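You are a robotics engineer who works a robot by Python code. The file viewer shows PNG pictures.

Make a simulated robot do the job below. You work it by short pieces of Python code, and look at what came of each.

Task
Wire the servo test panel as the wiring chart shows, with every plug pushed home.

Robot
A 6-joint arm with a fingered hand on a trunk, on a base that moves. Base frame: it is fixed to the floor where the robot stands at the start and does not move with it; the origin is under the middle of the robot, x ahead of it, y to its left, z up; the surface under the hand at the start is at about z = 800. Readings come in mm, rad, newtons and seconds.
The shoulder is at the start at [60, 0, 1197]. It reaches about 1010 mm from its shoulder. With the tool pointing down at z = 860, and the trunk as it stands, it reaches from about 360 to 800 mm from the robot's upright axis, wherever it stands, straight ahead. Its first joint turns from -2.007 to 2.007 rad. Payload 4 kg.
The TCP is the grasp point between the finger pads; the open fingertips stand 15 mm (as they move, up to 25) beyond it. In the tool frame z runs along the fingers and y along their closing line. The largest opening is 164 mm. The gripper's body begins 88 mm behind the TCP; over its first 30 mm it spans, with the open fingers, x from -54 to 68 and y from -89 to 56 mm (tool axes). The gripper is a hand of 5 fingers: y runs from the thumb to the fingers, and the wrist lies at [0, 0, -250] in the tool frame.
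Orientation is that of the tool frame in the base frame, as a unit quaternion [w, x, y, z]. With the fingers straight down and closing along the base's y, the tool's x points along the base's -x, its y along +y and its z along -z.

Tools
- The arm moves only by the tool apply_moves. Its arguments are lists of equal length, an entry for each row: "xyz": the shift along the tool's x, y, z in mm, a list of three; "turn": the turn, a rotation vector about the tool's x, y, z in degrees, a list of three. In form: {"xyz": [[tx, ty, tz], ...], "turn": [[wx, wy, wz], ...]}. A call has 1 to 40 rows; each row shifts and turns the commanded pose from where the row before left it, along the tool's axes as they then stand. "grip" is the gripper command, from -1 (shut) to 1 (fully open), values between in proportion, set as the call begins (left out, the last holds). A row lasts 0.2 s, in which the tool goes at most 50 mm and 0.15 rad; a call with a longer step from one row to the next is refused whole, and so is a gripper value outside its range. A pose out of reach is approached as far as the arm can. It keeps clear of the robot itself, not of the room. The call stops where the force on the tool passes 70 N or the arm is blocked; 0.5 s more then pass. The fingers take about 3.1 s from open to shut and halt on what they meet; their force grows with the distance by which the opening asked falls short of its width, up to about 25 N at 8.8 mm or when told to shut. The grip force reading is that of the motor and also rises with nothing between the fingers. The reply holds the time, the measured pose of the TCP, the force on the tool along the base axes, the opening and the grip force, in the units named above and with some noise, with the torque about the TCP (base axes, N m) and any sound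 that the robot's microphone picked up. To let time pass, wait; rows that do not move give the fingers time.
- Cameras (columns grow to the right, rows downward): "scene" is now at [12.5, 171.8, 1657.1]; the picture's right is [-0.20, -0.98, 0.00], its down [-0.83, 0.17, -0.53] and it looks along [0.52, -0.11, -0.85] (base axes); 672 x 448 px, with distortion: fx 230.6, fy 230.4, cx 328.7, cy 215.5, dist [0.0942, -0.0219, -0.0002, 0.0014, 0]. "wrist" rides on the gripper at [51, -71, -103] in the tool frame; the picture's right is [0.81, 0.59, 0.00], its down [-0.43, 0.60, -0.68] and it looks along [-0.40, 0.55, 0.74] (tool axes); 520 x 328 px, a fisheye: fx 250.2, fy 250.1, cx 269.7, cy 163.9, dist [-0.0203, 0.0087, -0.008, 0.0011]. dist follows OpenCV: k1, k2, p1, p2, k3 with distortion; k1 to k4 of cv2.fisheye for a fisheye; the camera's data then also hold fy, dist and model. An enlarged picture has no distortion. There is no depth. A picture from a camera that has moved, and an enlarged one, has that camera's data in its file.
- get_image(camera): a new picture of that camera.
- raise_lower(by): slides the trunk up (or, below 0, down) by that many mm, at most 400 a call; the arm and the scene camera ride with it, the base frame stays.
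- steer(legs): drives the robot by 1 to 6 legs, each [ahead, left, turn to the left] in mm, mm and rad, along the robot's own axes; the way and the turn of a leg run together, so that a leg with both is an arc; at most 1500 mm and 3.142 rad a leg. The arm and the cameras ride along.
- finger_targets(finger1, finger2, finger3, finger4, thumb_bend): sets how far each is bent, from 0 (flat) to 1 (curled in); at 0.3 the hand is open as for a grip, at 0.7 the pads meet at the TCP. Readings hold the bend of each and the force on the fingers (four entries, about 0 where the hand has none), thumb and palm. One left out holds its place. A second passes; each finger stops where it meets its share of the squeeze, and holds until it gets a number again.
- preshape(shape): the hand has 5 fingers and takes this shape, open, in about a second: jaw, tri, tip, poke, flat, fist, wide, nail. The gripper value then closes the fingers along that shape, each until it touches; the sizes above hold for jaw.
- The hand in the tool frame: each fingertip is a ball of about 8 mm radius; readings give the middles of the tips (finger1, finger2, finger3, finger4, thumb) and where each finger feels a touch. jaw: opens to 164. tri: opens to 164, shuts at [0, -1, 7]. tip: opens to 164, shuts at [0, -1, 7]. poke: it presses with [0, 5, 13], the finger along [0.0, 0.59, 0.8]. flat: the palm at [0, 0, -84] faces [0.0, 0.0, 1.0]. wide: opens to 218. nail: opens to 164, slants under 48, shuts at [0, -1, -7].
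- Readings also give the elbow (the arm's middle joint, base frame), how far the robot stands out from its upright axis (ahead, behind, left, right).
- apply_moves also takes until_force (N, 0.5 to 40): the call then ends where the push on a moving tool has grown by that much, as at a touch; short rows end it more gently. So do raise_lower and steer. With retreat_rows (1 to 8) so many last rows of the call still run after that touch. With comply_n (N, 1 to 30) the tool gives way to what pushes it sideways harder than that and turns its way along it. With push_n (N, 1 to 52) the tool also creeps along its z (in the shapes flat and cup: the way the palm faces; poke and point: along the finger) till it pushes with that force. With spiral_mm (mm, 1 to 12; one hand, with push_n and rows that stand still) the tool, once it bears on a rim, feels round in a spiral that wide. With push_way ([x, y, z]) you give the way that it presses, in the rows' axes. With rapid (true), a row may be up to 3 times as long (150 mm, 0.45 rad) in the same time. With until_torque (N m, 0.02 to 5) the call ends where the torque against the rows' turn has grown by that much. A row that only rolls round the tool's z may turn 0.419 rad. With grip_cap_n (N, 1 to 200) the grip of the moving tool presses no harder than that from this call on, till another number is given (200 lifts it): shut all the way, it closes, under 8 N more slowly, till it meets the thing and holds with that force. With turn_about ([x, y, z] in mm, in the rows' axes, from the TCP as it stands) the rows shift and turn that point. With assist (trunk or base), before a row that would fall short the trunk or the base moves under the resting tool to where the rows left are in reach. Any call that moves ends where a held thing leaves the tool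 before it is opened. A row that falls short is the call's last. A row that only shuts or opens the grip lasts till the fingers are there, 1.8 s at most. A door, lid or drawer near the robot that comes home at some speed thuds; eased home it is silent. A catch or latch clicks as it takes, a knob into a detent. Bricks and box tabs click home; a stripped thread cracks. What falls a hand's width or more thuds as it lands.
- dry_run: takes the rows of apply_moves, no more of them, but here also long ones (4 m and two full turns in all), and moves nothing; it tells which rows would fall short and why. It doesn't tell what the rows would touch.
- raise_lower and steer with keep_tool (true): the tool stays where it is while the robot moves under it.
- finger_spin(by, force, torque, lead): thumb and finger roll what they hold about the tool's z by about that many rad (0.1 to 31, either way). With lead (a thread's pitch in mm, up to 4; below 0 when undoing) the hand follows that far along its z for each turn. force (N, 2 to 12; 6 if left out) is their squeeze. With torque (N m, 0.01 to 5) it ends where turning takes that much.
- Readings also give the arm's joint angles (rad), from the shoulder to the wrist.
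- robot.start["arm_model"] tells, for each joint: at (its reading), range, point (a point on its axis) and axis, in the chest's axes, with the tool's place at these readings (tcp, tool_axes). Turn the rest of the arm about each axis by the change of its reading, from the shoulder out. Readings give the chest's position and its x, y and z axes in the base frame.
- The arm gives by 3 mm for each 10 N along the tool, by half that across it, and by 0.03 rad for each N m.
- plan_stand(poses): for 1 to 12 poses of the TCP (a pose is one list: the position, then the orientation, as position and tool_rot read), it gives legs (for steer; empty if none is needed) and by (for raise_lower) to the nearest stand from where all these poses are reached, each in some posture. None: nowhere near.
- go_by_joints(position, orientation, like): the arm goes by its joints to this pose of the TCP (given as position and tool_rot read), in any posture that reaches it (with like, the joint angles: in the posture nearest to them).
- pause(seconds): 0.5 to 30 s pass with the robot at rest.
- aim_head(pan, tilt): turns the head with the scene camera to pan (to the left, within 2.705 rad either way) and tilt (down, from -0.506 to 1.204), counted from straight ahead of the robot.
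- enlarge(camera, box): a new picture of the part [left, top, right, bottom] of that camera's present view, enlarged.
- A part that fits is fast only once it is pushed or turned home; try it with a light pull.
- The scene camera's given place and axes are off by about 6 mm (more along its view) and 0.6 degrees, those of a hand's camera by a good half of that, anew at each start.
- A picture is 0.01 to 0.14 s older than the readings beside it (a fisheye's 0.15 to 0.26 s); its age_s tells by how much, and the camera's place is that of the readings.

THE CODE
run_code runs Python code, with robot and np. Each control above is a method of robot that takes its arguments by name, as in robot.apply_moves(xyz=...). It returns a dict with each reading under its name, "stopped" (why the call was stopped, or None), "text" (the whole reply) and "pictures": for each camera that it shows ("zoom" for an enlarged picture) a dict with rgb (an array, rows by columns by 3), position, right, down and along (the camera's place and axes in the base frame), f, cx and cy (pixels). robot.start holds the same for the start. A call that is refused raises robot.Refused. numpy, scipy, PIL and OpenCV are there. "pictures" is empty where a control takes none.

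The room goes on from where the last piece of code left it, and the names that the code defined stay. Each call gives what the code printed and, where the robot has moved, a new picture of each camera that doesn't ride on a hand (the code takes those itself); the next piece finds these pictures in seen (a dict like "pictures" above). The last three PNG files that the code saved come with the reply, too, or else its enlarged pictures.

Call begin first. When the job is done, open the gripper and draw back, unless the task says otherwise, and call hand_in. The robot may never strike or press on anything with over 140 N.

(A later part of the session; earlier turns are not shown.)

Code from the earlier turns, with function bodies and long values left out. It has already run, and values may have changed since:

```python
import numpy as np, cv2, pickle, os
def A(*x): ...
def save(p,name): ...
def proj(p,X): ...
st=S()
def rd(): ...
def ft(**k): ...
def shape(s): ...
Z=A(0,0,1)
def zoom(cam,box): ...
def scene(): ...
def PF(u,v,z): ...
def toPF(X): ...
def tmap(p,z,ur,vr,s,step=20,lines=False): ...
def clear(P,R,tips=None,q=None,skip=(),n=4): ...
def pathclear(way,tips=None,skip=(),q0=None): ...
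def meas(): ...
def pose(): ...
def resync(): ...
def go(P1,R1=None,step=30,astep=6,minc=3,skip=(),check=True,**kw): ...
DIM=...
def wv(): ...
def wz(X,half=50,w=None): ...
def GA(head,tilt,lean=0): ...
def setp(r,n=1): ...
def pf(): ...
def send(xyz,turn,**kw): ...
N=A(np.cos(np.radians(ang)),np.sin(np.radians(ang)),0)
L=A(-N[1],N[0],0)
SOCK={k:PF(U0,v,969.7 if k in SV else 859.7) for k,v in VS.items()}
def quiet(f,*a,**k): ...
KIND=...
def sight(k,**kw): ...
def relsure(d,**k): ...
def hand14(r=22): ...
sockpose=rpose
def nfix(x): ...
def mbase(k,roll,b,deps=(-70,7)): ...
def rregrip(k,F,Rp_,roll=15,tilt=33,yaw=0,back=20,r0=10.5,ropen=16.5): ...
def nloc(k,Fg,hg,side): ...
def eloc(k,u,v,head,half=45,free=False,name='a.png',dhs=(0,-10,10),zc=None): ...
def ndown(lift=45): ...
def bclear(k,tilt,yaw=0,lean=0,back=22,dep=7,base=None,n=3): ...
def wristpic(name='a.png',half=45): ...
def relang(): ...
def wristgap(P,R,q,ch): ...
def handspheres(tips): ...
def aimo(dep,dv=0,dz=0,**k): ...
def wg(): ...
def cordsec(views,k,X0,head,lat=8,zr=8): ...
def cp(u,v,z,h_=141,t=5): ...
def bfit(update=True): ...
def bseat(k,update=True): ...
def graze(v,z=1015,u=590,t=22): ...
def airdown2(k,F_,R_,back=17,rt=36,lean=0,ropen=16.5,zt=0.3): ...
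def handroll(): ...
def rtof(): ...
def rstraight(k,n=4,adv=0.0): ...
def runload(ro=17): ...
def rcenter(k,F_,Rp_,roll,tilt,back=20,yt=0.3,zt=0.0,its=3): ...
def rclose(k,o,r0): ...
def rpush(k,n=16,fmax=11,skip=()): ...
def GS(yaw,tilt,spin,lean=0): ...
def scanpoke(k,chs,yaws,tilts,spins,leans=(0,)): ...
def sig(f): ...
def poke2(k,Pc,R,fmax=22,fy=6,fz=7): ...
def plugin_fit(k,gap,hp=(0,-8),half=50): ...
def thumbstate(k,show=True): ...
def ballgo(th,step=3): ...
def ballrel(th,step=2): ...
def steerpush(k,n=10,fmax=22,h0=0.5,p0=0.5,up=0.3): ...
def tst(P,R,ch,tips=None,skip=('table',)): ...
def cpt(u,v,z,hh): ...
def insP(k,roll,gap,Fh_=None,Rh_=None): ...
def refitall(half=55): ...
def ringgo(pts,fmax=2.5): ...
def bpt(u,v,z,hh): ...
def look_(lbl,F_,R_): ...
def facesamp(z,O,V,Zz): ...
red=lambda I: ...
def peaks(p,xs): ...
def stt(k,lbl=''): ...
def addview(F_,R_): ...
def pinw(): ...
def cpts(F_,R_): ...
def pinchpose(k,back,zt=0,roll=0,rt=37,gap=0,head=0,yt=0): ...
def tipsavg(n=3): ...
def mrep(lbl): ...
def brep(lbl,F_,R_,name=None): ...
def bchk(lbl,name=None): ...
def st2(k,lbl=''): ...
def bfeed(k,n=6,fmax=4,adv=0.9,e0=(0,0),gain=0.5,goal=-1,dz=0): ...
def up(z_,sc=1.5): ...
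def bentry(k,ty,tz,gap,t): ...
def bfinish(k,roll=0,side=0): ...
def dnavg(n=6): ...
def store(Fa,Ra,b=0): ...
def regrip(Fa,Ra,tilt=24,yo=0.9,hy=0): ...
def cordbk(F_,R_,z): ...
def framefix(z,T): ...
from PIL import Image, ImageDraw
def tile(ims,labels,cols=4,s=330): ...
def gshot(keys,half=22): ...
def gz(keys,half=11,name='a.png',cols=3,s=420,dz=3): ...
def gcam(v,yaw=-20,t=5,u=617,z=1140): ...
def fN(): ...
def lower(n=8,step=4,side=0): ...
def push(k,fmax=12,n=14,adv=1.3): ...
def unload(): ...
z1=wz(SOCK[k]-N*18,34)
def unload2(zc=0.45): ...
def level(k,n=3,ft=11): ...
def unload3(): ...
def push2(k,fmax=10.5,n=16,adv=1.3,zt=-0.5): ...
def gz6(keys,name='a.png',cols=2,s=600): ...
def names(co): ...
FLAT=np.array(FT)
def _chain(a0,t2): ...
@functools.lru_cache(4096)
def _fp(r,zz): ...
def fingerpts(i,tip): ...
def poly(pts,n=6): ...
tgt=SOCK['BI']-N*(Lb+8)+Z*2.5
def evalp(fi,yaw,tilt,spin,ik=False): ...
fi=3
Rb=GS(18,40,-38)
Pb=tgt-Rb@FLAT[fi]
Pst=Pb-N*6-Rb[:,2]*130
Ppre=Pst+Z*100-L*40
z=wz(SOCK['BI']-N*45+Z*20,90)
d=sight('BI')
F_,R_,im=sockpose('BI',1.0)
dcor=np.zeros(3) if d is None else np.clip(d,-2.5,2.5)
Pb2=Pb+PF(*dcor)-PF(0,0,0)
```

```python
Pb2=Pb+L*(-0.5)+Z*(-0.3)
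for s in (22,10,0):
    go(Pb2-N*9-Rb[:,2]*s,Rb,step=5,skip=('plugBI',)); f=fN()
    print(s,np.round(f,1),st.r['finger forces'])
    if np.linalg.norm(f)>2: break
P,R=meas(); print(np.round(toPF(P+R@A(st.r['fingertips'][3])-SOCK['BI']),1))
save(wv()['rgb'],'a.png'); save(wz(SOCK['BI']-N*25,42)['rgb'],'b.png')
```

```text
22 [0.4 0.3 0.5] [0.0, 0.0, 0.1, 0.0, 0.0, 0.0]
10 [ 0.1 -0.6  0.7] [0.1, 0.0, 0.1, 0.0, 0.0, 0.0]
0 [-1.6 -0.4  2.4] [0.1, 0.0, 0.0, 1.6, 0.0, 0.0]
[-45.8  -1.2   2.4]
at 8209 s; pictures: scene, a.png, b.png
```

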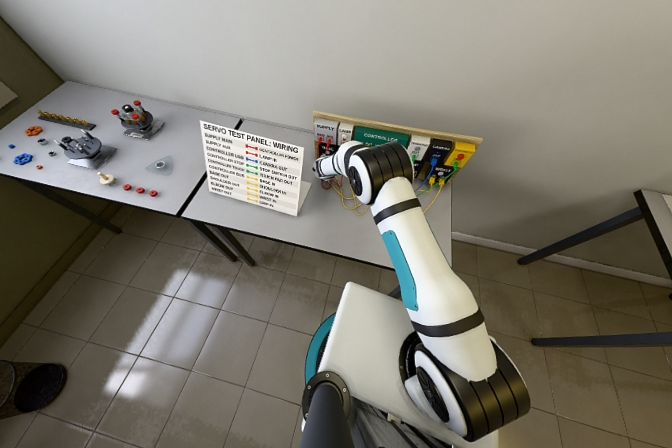

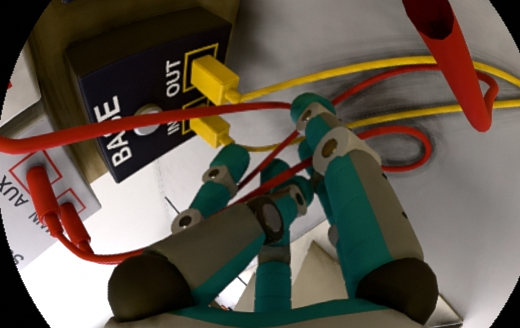

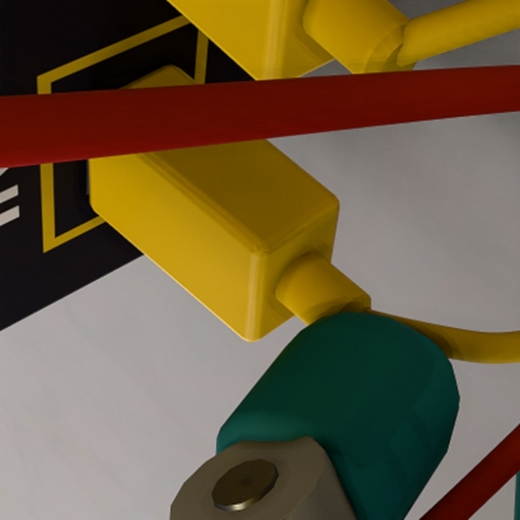

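```python
def tipBI():
    P,R=meas(); return toPF(P+R@A(st.r['fingertips'][3])-SOCK['BI'])
def push3(n,fmax,adv=1.5):
    f=fN()
    for i in range(n):
        m=tipBI()
        dz=float(np.clip(0.3*f[2],-0.5,0.8)); dv=float(np.clip(0.25*f[1],-.5,.5))
        if m[2]>8 and dz>0: dz=0
        quiet(relsure,N*adv+Z*dz+L*dv,n=2,filt=0)
        f=fN(); m=tipBI()
        print(i,np.round(f,1),st.r['finger forces'],np.round(m,1),st.r['fingertips'][3],'SND' if st.snd else '')
        if f[0]<-fmax or abs(f[1])>4 or abs(f[2])>4.5 or m[0]>-31: break
st.snd=False
push3(9,9)
save(wv()['rgb'],'a.png'); save(wz(SOCK['BI']-N*25,42)['rgb'],'b.png')
```

```text
0 [-3.6  0.3  1.6] [0.0, 0.1, 0.0, 3.1, 0.0, 0.0] [-45.2  -1.7   2.2] [-24.9, -1.5, 14.8] 
1 [-5.6  0.3  0.4] [0.1, 0.0, 0.0, 3.5, 0.1, 0.0] [-45.9  -1.7   0.7] [-23.2, -0.2, 15.7] 
2 [-7.6  0.1  1.2] [0.1, 0.1, 0.1, 7.4, 0.0, 0.1] [-45.3  -2.2   2.6] [-24.4, -1.2, 13.5] 
3 [-9.5  0.3  0.9] [0.1, 0.0, 0.0, 8.9, 0.1, 0.0] [-45.3  -2.1   1.7] [-22.3, -0.4, 14.8]
at 8215 s; pictures: scene, a.png, b.png
```

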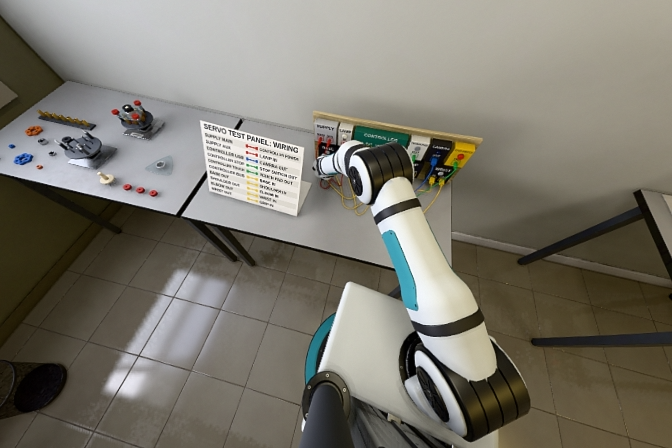

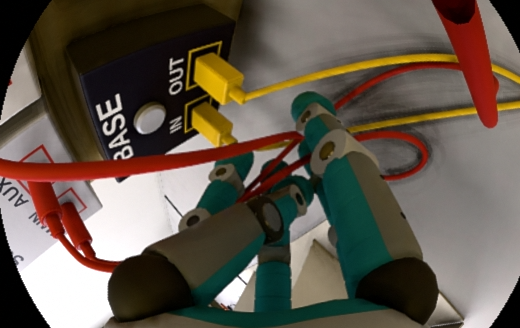

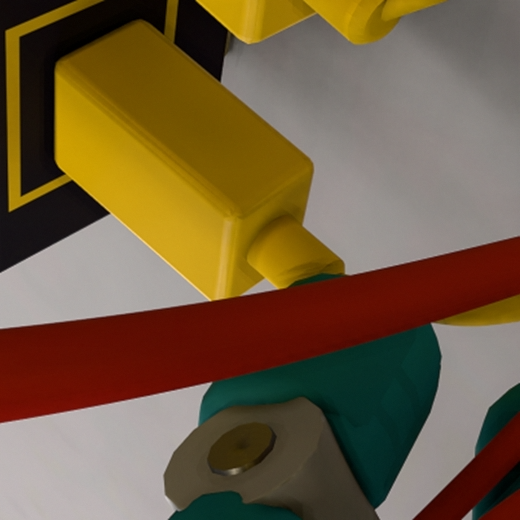

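```python
im0=wz(SOCK['BI']-N*6,16)['rgb']
push3(7,14.5,adv=1.2)
im1=wz(SOCK['BI']-N*6,16)['rgb']
save(np.hstack([im0,im1]),'a.png'); save(wv()['rgb'],'b.png')
```

```text
0 [-11.9   0.3   0.2] [0.0, 0.1, 0.0, 11.9, 0.0, 0.0] [-43.9   1.3   5.6] [-26.7, -1.6, 11.7] 
1 [-15.2   0.9   2.3] [0.0, 0.0, 0.0, 14.5, 0.0, 0.1] [-44.4  -0.8   5.3] [-24.7, -1.5, 13.5]
at 8218 s; pictures: scene, a.png, b.png
```

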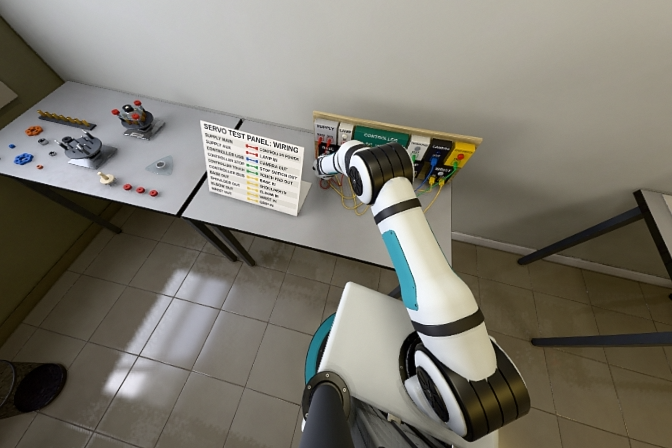

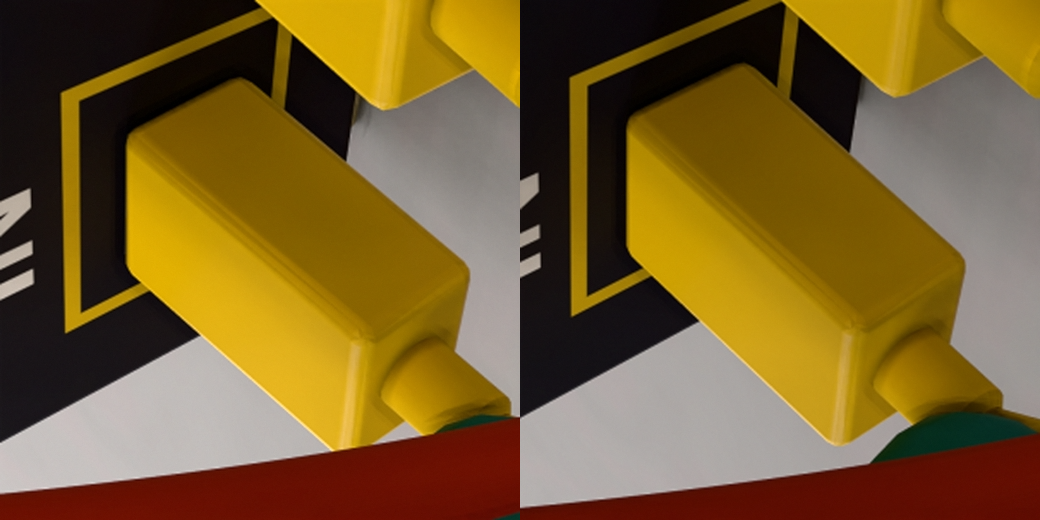

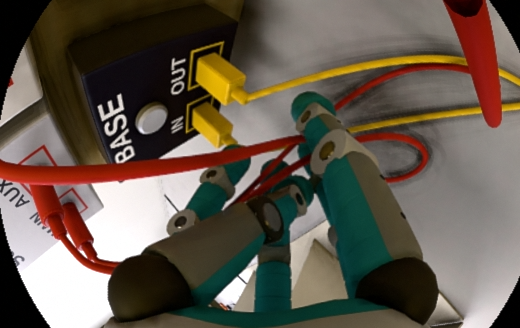

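```python
push3(3,17.5,adv=1.0)
im2=wz(SOCK['BI']-N*6,16)['rgb']
save(np.hstack([im1,im2]),'a.png')
```

```text
0 [-16.3   0.8   2. ] [0.1, 0.0, 0.1, 14.9, 0.0, 0.0] [-45.   -1.4   2.9] [-21.9, -0.6, 14.8] 
1 [-18.3   1.7   1. ] [0.0, 0.0, 0.0, 17.4, 0.0, 0.0] [-45.3  -2.    3.4] [-23.1, -0.1, 14.5]
at 8222 s; pictures: scene, a.png
```

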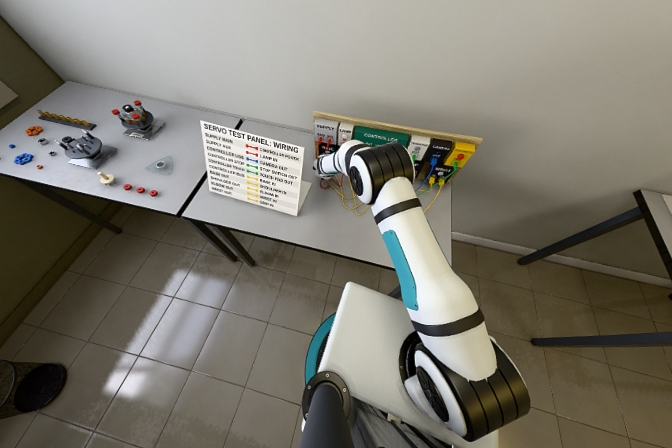

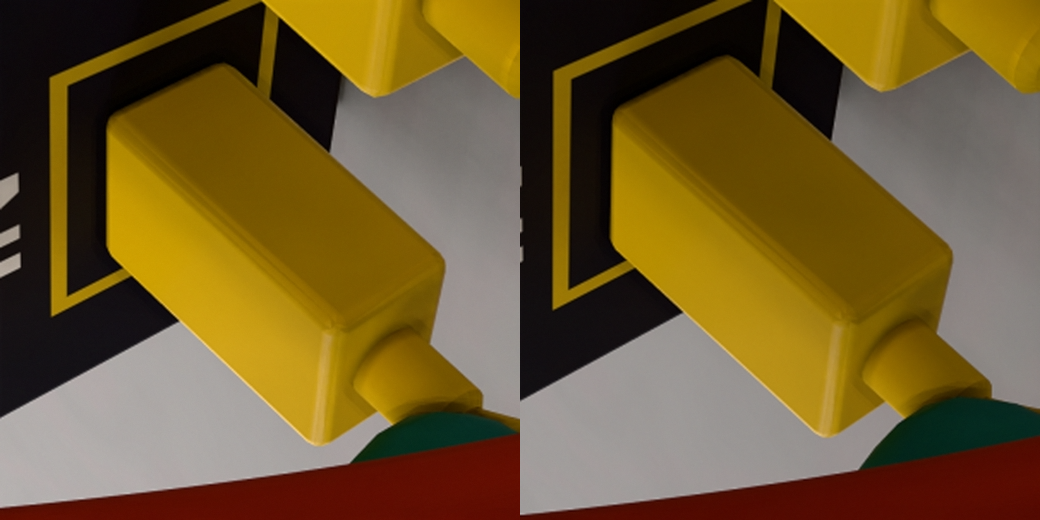

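```python
for i in range(10):
    quiet(relsure,-N*2.0,n=2,filt=0); f=fN()
    if f[0]>-0.8: break
print('unloaded',i,np.round(f,1)); resync()
P0,_=pose()
okk=True
for s in (8,16,26,38,50,65,80,100,120,135):
    go(P0-Rb[:,2]*s,Rb,step=6,skip=('plugBI',)); f=fN()
    print(s,np.round(f,1),end='; ')
    if np.linalg.norm(f)>1.8 and s>10: okk=False; break
print(okk)
save(wv()['rgb'],'a.png')
```

```text
unloaded 5 [0.1 0.1 0.7]
8 [ 0.3 -0.1  0. ]; 16 [ 0.1 -0.1  0. ]; 26 [ 0.2 -0.  -0.2]; 38 [-0.1  0.4 -0.1]; 50 [-0.1  0.4  0.1]; 65 [ 0.3 -0.2 -0. ]; 80 [ 0.3 -0.1 -0.2]; 100 [-0.1 -0.1  0.1]; 120 [ 0.5  0.1 -0.2]; 135 [-0.1 -0.  -0.1]; True
at 8245 s; pictures: scene, a.png
```

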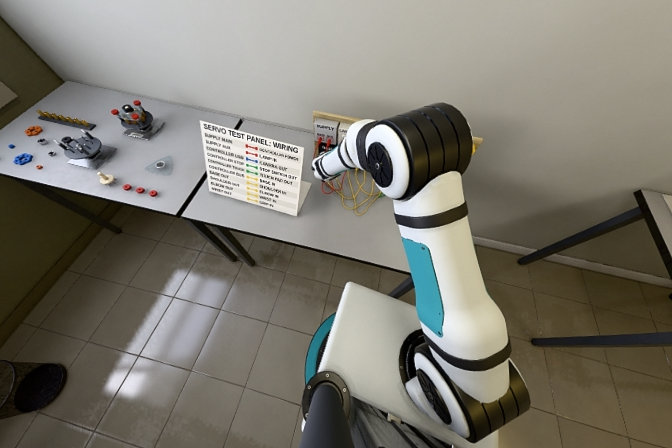

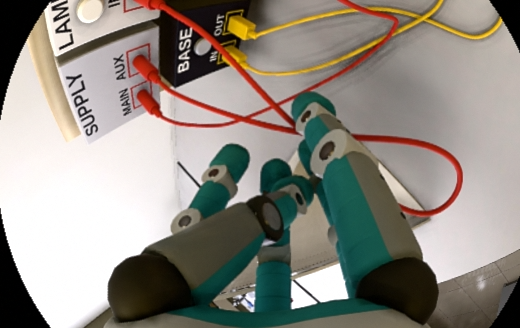

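```python
sc=scene()
uv=proj(sc,[PF(u,v,z) for u in (380,630) for v in (-20,190) for z in (800,1000)])
b=[uv[:,0].min(),uv[:,1].min(),uv[:,0].max(),uv[:,1].max()]
zb=zoom('scene',b); save(zb['rgb'],'a.png')
save(zoom('wrist',[240,70,480,240])['rgb'],'b.png')
P,R=meas()
for i in range(5): print(i+1,np.round(toPF(P+R@A(st.r['fingertips'][i]))))
print(st.r['finger forces'], st.r.get('touch'))
```

```text
1 [479.  62. 943.]
2 [465.  85. 939.]
3 [474. 106. 953.]
4 [496. 103. 968.]
5 [451.  95. 964.]
[0.1, 0.1, 0.0, 0.0, 0.0, 0.1] None
at 8245 s; pictures: a.png, b.png
```

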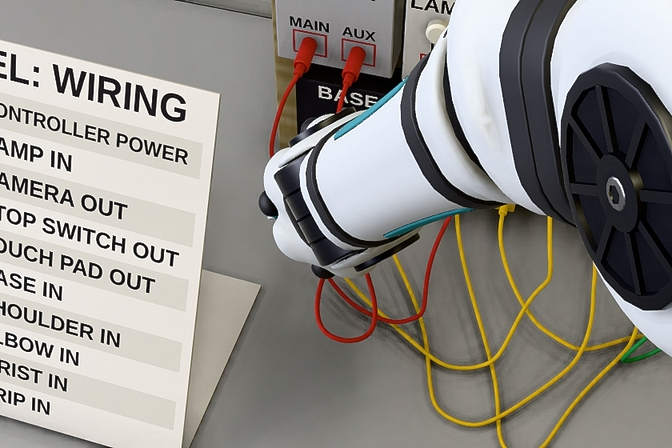

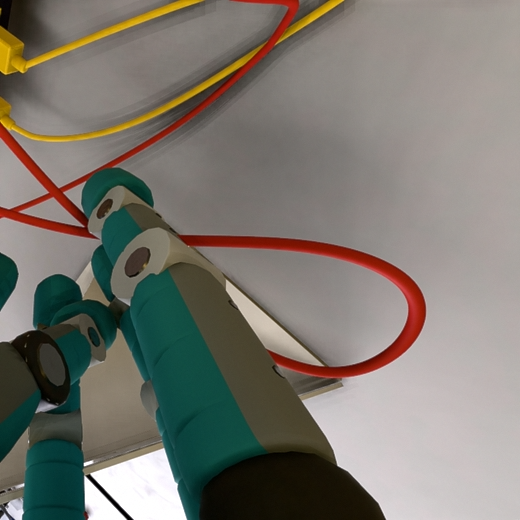

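```python
resync(); P,R=pose()
go(P+N*12-Z*8,R,step=6); print(np.round(fN(),1))
ft(finger1=0.47); rd(); print(st.r['fingertips'], np.round(fN(),1))
save(wv()['rgb'],'a.png')
save(zoom('wrist',[230,50,490,250])['rgb'],'b.png')
```

```text
[ 0.2  0.2 -0.4]
[[50.7, -16.1, 13.8], [14.8, 20.6, 14.5], [-12.4, 21.8, 14.3], [-26.2, -1.4, 15.5], [0.0, 26.3, -10.1]] [ 0.  -0.2  0.1]
at 8249 s; pictures: scene, a.png, b.png
```

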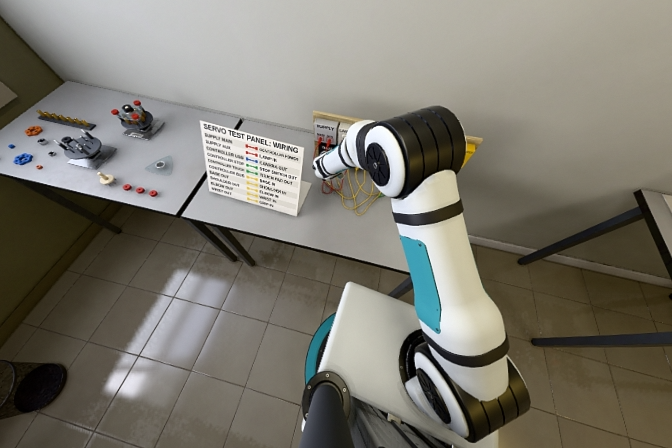

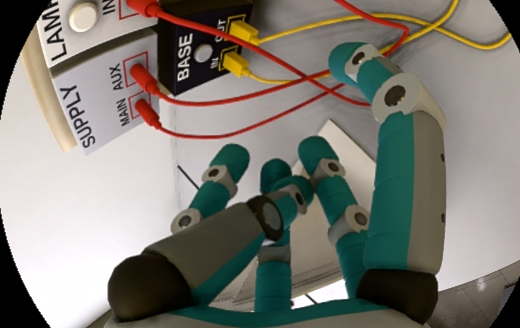

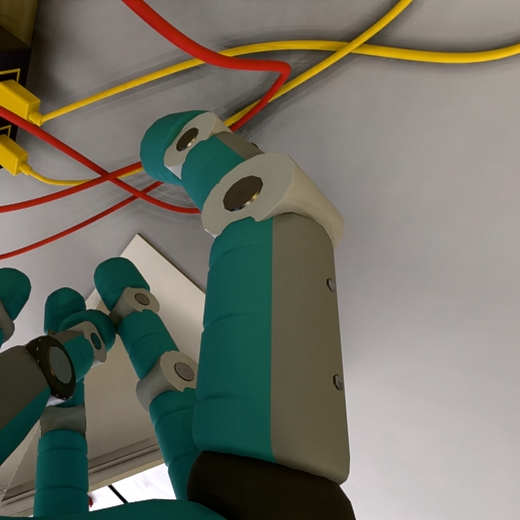

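```python
resync()
go(Ppre,Rb,step=12); print(np.round(fN(),1))
shape('flat'); rd()
go(PF(560,40,1050),GA(0,22),step=20,astep=4); rd()
gcam(105,yaw=0,t=22,z=1142)
ims=[];ls=[]
for kk in ('BI','MAIN','AUX'):
    ims.append(wz(SOCK[kk]-N*8+Z*5,8)['rgb']); ls.append(kk)
gcam(55,yaw=0,t=22,z=1142)
for kk in ('BO','LAMP','AUX'):
    ims.append(wz(SOCK[kk]-N*8+Z*5,8)['rgb']); ls.append(kk)
save(tile(ims,ls,3,448),'a.png')
```

```text
[-0.7 -0.  -0. ]
at 8261 s; pictures: scene, a.png
```

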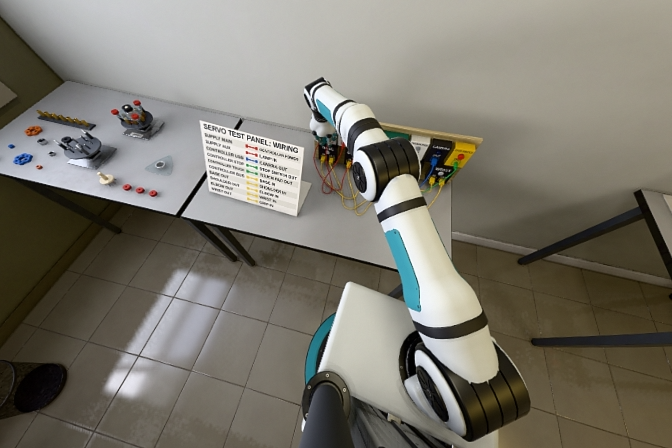

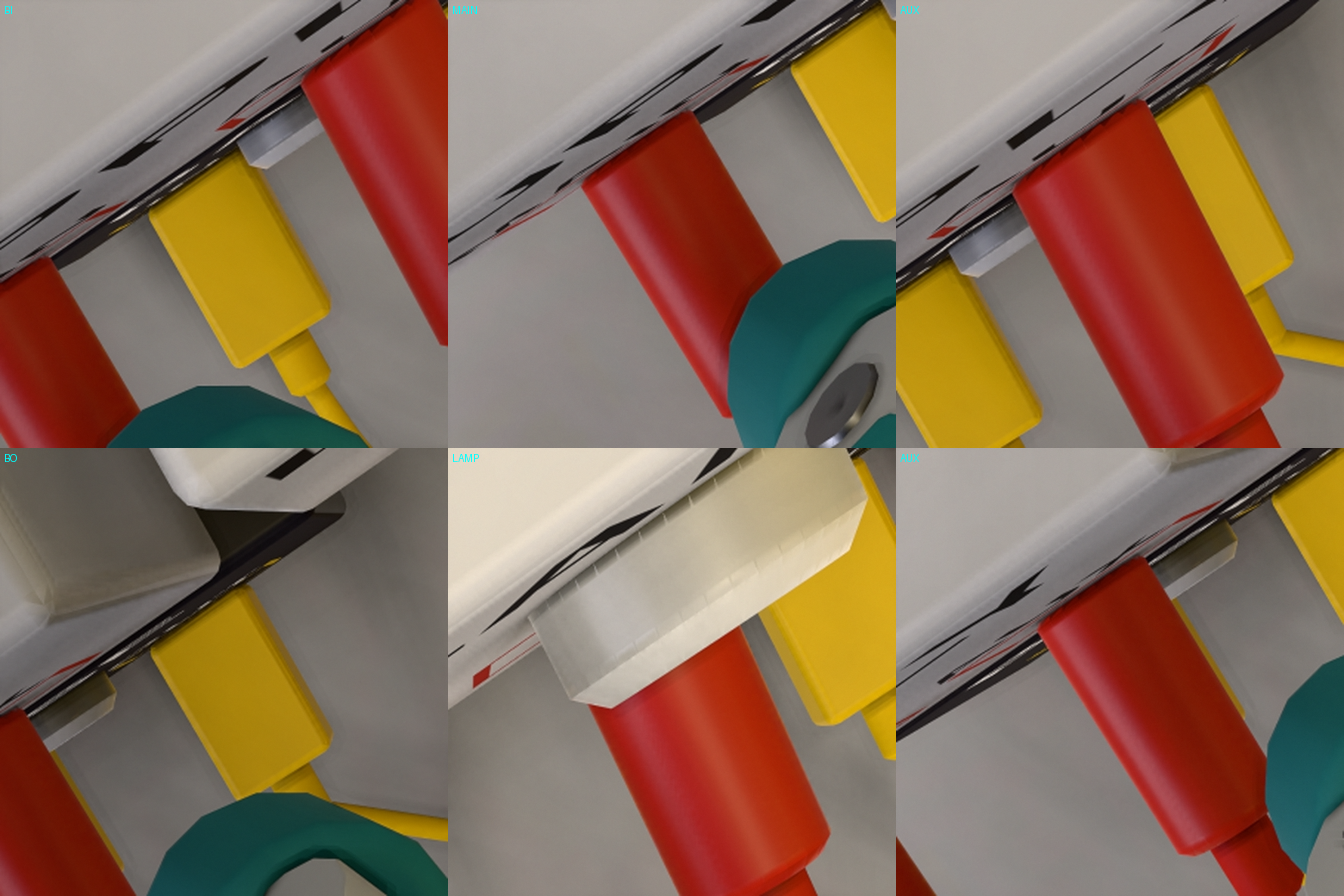

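```python
gcam(-85,yaw=0,t=22,z=1142)
ims=[];ls=[]
for kk in ('LAMP','POWER','BUS'):
    ims.append(wz(SOCK[kk]-N*8+Z*3,8)['rgb']); ls.append(kk)
save(tile(ims,ls,3,448),'a.png')
go(PF(520,-30,1075),GA(0,22)); rd()
go(PF(500,40,1110),GA(0,22)); rd()
sc=scene()
uv=proj(sc,[PF(u,v,z) for u in (380,630) for v in (-450,20) for z in (800,1000)])
b=[uv[:,0].min(),uv[:,1].min(),uv[:,0].max(),uv[:,1].max()]
zb=zoom('scene',b); save(zb['rgb'],'b.png')
```

```text
at 8266 s; pictures: scene, a.png, b.png
```

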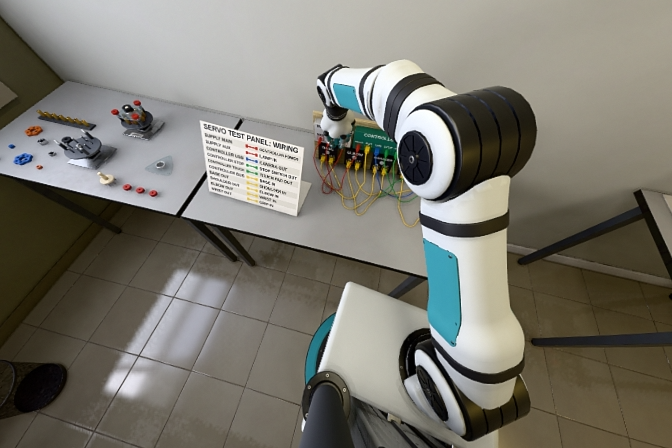

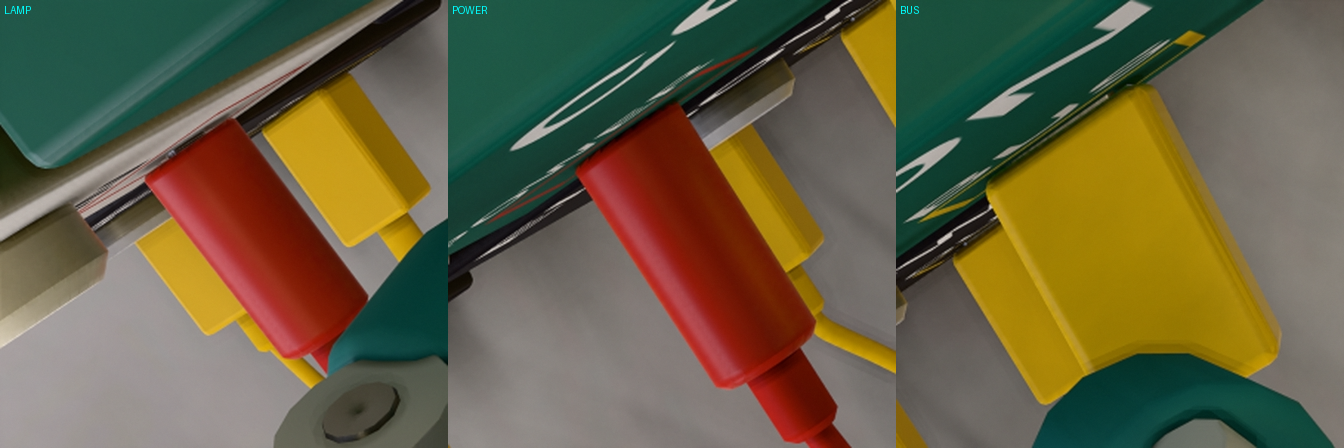

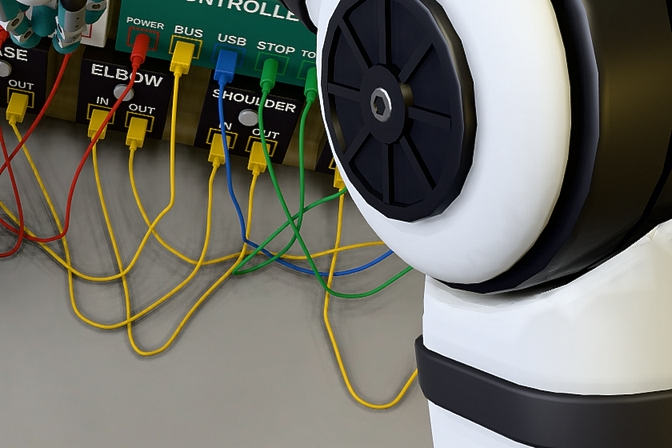

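```python
resync()
send([[0,0,0]],[[0,0,0]],grip_cap_n=13); rd()
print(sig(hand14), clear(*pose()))
hand14(13.5); rd(); print(st.r['fingertips'])
k='LAMP'; Lb=DIM[KIND[k]]['L']
Pp,Rp=pinchpose(k,Lb+8.5,0,0,33,gap=0.8)
print(clear(Pp,Rp,skip=('plugLAMP',)), clear(Pp+Z*33,Rp,skip=('plugLAMP',)), clear(Pp+N*10,Rp,skip=('plugLAMP',)))
resync()
go(Pp+Z*60-N*20,Rp); rd()
go(Pp+Z*33,Rp); rd(); resync()
st.T=SOCK[k].copy()
F_,R_,im=sockpose(k,0.8); save(im,'a.png')
```

```text
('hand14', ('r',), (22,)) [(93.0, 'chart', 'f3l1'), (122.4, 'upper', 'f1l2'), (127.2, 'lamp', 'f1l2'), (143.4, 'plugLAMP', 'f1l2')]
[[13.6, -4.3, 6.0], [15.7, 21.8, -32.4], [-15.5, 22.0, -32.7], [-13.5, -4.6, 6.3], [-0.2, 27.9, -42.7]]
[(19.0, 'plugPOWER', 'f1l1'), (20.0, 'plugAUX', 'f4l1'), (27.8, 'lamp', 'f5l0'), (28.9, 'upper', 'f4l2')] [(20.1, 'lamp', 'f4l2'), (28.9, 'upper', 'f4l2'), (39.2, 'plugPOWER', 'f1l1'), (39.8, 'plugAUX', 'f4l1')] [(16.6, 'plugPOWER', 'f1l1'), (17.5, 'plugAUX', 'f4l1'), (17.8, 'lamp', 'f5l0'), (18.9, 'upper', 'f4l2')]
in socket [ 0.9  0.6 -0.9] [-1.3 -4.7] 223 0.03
at 8280 s; pictures: scene, a.png
```

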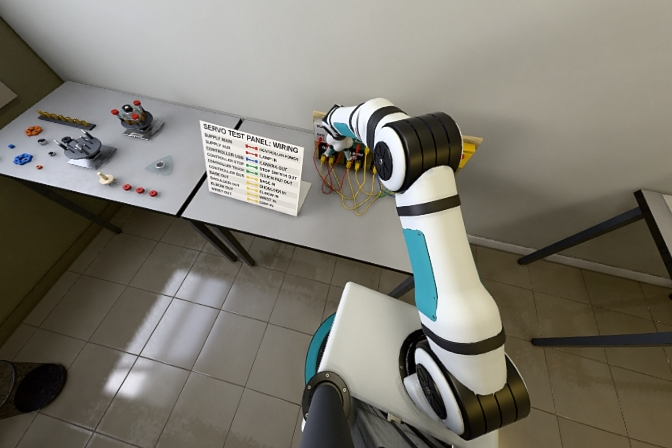

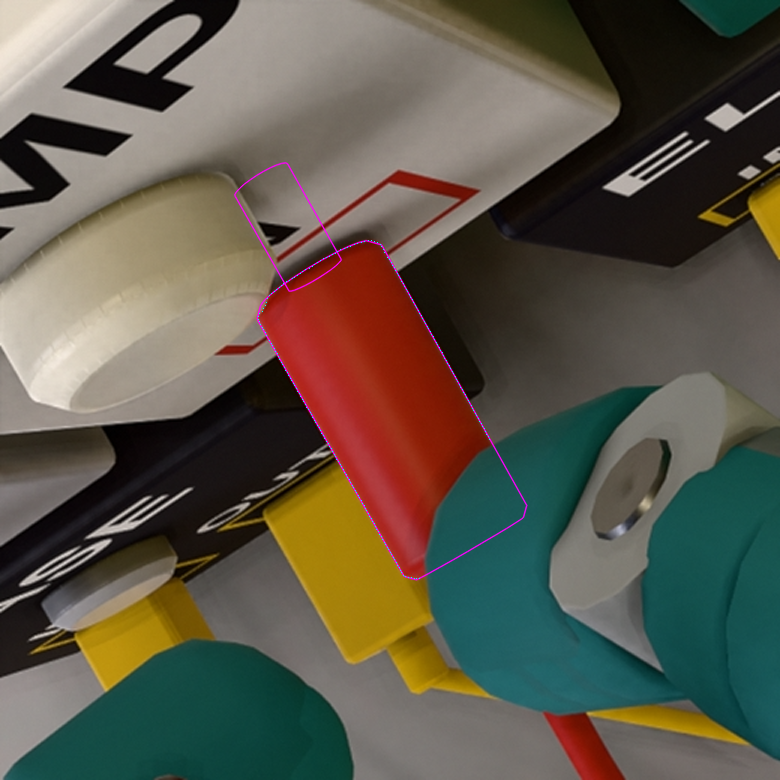

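```python
ok=lower(8,4.35,0.5)
tp=np.array(st.r['fingertips']); P,R=meas()
for i in (0,3): print(i, np.round(toPF(P+R@tp[i]-SOCK[k]),1))
setp(11); setp(9.4); setp(7.8); rd(); print(pf()); dn=dnavg()
resync()
if ok and abs(dn[0])<1.6 and min(pf())>1.2:
    f=push2(k,10,n=16,zt=0.0)
save(np.hstack([wz(SOCK[k]-N*18,34)['rgb'],wz(SOCK[k]-N*3+Z*5,18)['rgb']]),'a.png')
```

```text
down [ 0.  -0.4  0.5] (0.1, 0.0)
0 [-37.5 -12.9  -1. ]
3 [-36.9  14.2  -1.2]
(2.7, 2.1)
dn [-0.56 -0.6 ] yaw -4.4 rt 28.5 (2.6, 2.2)
0 [-3.1 -0.7  1.1] (2.9, 2.5) [-38.    0.3  -4.2] x 8.9 -8.8 
1 [-4.1 -0.1  1.3] (3.3, 2.9) [-37.9   1.2  -3.3] x 8.9 -9.1 
2 [-2.2 -0.4 -0.6] (2.9, 3.3) [-33.1  -0.9  -0.9] x 9.6 -9.7 
3 [-0.9 -0.   0.3] (2.7, 3.0) [-32.1  -1.8  -4.5] x 10.0 -8.8 
4 [-2.9  0.3 -1. ] (3.7, 4.2) [-31.1  -1.   -1.4] x 10.2 -8.7 
5 [-3.3 -0.1 -0.6] (5.2, 5.0) [-31.2  -0.3  -2.3] x 8.8 -9.0 
6 [-5.9 -0.3 -0.5] (6.0, 5.5) [-31.2  -0.6  -2. ] x 8.8 -8.3 
7 [-6.8  0.4 -1.2] (5.5, 5.5) [-31.1  -0.1  -1.3] x 9.2 -9.2 
8 [-8.7 -1.  -1. ] (6.4, 5.8) [-31.4   0.4  -2.3] x 8.7 -9.0 
9 [-10.1   0.1  -1.5] (6.3, 6.3) [-31.5  -0.4  -1.9] x 9.2 -8.7
at 8310 s; pictures: scene, a.png
```

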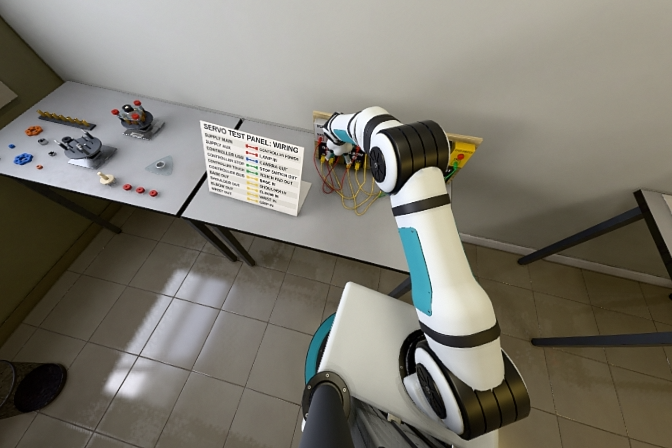

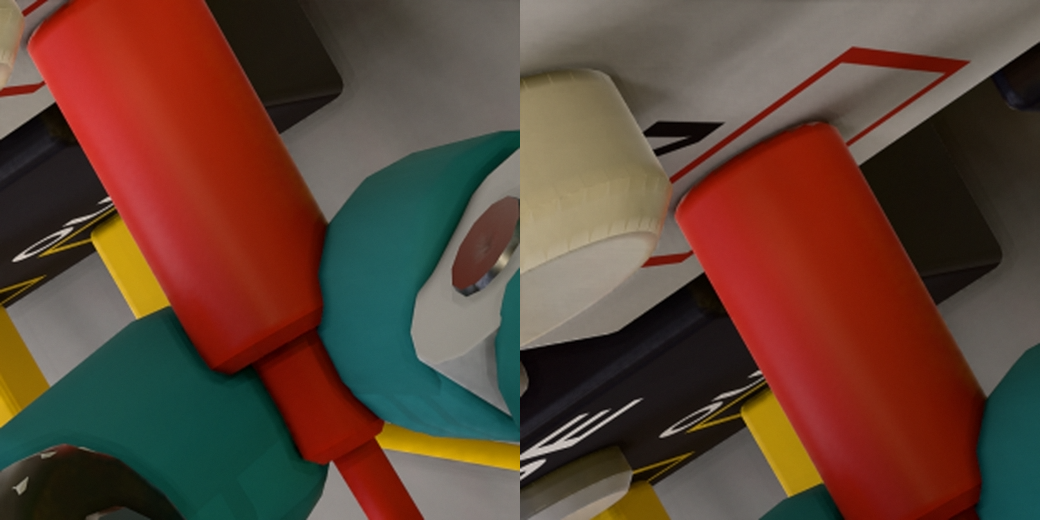

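```python
f=push2(k,11.3,n=2,adv=1.0,zt=-1.5)
unload3()
setp(14); rd(); resync(); print(pf(), np.round(fN(),1))
quiet(relsure,-N*4+Z*33,step=8); rd()
resync(); P,R=pose()
go(P-N*15+Z*15); rd()
go(PF(565,-34,1025),GA(0,22)); rd()
gcam(-85,yaw=0,t=22,z=1137)
ims=[];ls=[]
for kk in ('LAMP','POWER','USB'):
    ims.append(wz(SOCK[kk]-N*8+Z*3,8)['rgb']); ls.append(kk)
save(tile(ims,ls,3,448),'a.png')
```

```text
0 [-10.4  -0.2  -1.4] (7.0, 6.8) [-30.9  -1.3  -1.4] x 9.2 -8.7 
1 [-11.4  -0.1  -1.5] (7.4, 7.0) [-31.3  -0.7  -1.6] x 8.9 -9.4 
[-8.5 -0.4 -0.8] [-5.7 -0.3 -1.3] [-3.2  0.4 -1.2] unloaded (4.1, 4.5)
(2.4, 2.1) [-1.1 -0.2 -0.2]
at 8325 s; pictures: scene, a.png
```

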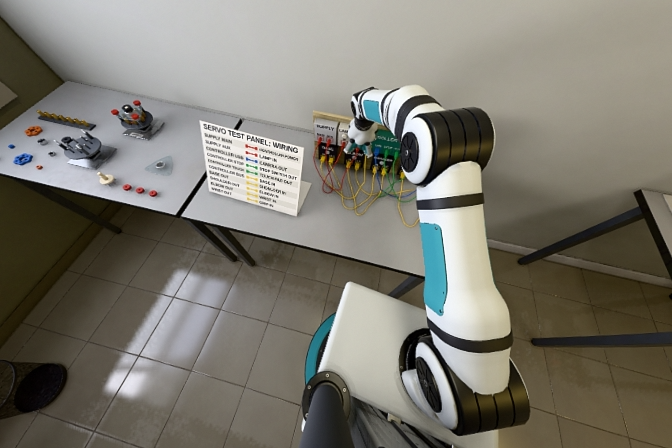

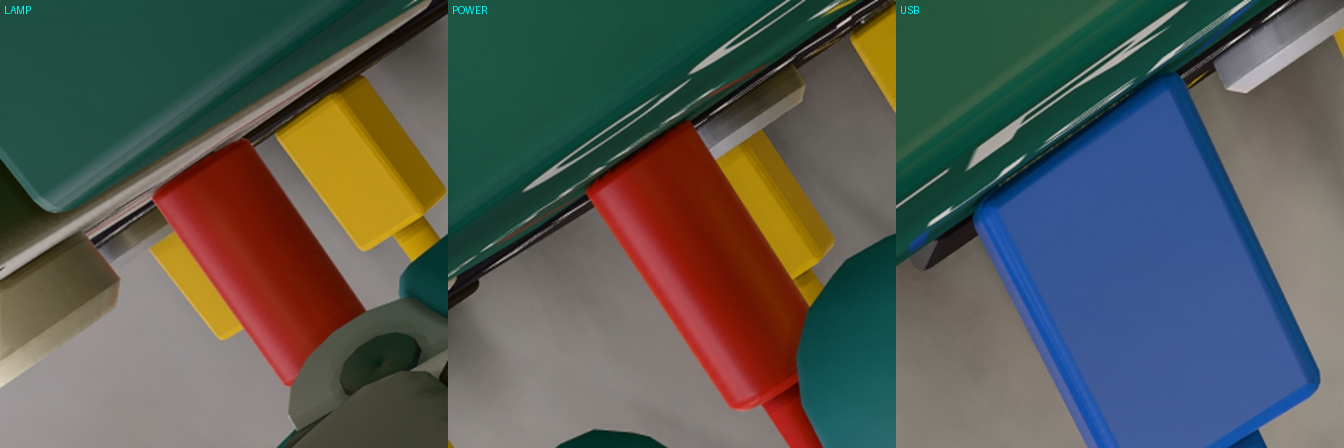

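```python
resync()
go(PF(540,-60,1060),GA(0,22)); rd()
go(PF(500,-230,1080),GA(0,22)); rd()
send([[0,0,0]],[[0,0,0]],grip_cap_n=200); rd()
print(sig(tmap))
s0=robot.start['pictures']['scene']; s1=scene()
print({kk:s0[kk] for kk in s0 if kk!='rgb'})
m0=tmap(s0,800,(150,700),(-500,1500),0.66,50,True)
m1=tmap(s1,800,(150,700),(-500,1500),0.66,50,True)
print(np.array(m0).shape)
save(np.vstack([np.array(m0),np.array(m1)]),'a.png')
save(np.hstack([s0['rgb'],s1['rgb']]),'b.png')
```

```text
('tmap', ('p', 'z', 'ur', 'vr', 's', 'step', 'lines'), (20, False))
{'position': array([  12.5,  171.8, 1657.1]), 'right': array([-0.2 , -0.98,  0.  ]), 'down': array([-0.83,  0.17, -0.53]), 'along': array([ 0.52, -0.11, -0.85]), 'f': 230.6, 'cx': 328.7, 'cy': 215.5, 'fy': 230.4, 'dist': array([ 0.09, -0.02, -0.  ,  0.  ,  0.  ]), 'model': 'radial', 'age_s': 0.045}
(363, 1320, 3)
at 8330 s; pictures: scene, a.png, b.png
```

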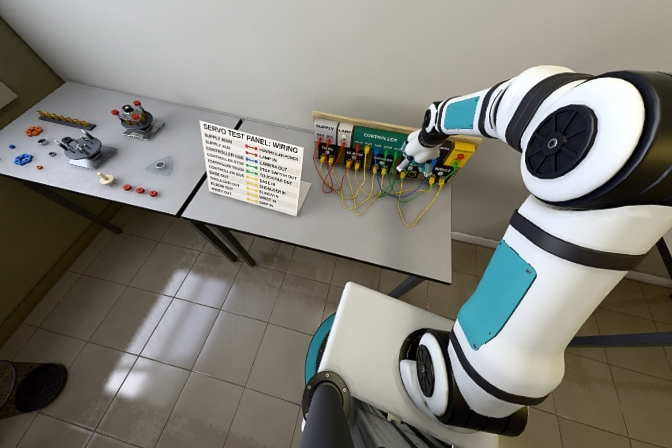

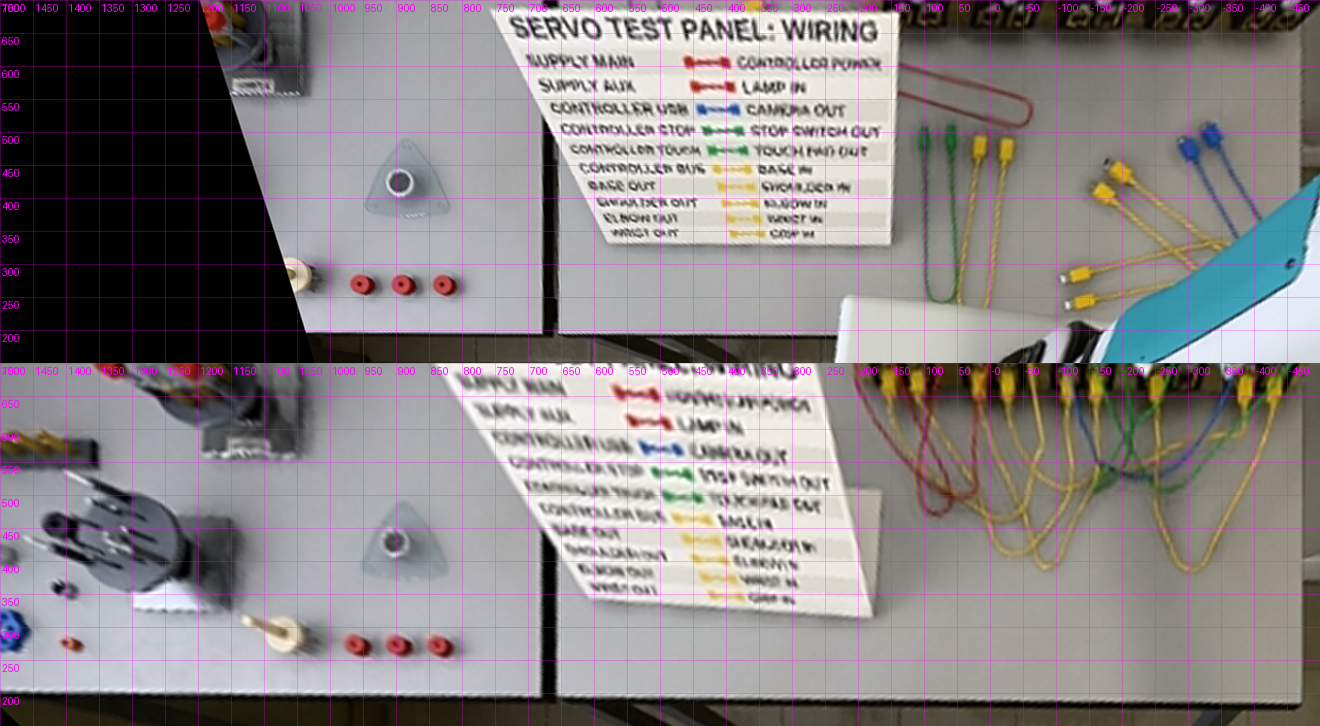

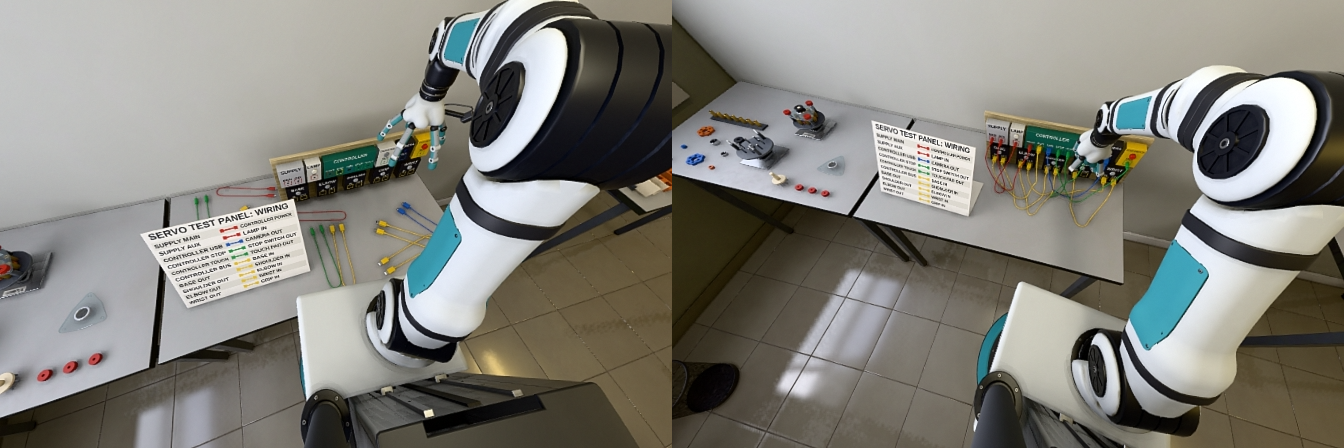

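```python
resync()
Pe=PF(420,-520,1150); Re=GA(-25,20)
print(tst(Pe,Re,st.r['chest position']), pathclear([pose(),(PF(450,-300,1130),GA(-10,20)),(Pe,Re)]))
go(PF(450,-300,1130),GA(-10,20)); rd()
go(Pe,Re); rd()
shape('jaw'); send([[0,0,0]]*5,[[0,0,0]]*5,grip=1); rd()
print(st.r['width'], clear(*pose()), np.round(fN(),1))
sc=scene()
uv=proj(sc,[PF(u,v,z) for u in (370,630) for v in (-460,175) for z in (800,1040)])
b=[uv[:,0].min(),uv[:,1].min(),uv[:,0].max(),uv[:,1].max()]
z1=zoom('scene',b); save(np.array(Image.fromarray(z1['rgb']).resize((1344,896),Image.LANCZOS)),'a.png')
save(zoom('scene',[190,115,320,220])['rgb'],'b.png')
```

```text
(-0.08, [-0.0, 0.7, -3.1], (215.1, 'upper', 'f4l1')) {'q': array([ 0.29,  0.24,  0.  ,  1.89, -0.02,  0.66, -3.08]), 'margin': -0.08, 'err': 0.0, 'dq': 0.04, 'clear': (129.4, 'upper', 'f4l2')}
Traceback (most recent call last):
  File "code905", line 5, in <module>
    go(Pe,Re); rd()
    ~~^^^^^^^
Exception: path bad {'q': array([ 0.29,  0.24,  0.  ,  1.89, -0.02,  0.66, -3.08]), 'margin': -0.08, 'err': 0.0, 'dq': 0.04, 'clear': (181.2, 'upper', 'f4l2')}
at 8332 s; pictures: scene
```

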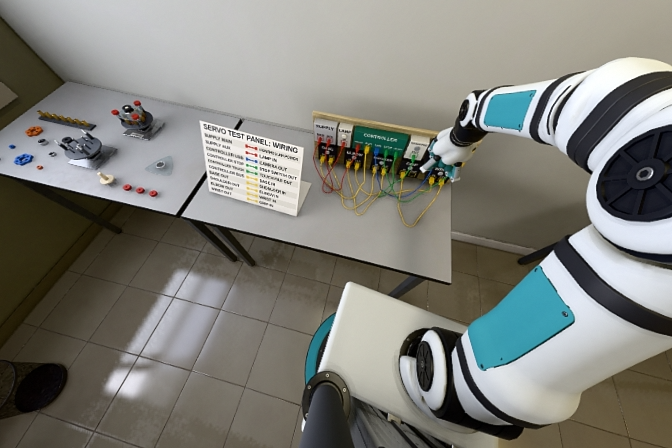

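```python
Pe=PF(420,-500,1150); Re=GA(-40,20)
print(pathclear([pose(),(Pe,Re)]))
go(Pe,Re); rd()
shape('jaw'); send([[0,0,0]]*5,[[0,0,0]]*5,grip=1); rd()
print(st.r['width'], clear(*pose()), np.round(fN(),1))
sc=scene()
uv=proj(sc,[PF(u,v,z) for u in (370,630) for v in (-460,175) for z in (800,1040)])
b=[uv[:,0].min(),uv[:,1].min(),uv[:,0].max(),uv[:,1].max()]
z1=zoom('scene',b); save(np.array(Image.fromarray(z1['rgb']).resize((1344,896),Image.LANCZOS)),'a.png')
save(zoom('scene',[190,115,320,220])['rgb'],'b.png')
```

```text
{'q': array([ 0.2 ,  0.24,  0.  ,  1.89, -0.2 ,  0.7 , -2.61]), 'margin': 0.17, 'err': 0.0, 'dq': 0.03, 'clear': (181.1, 'upper', 'f4l2')}
163.5 [(163.0, 'upper', 'f4l2'), (171.9, 'stop', 'f4l2'), (179.0, 'board', 'f4l2'), (197.7, 'plugSS', 'f4l2')] [0.1 0.3 0.4]
at 8339 s; pictures: scene, a.png, b.png
```

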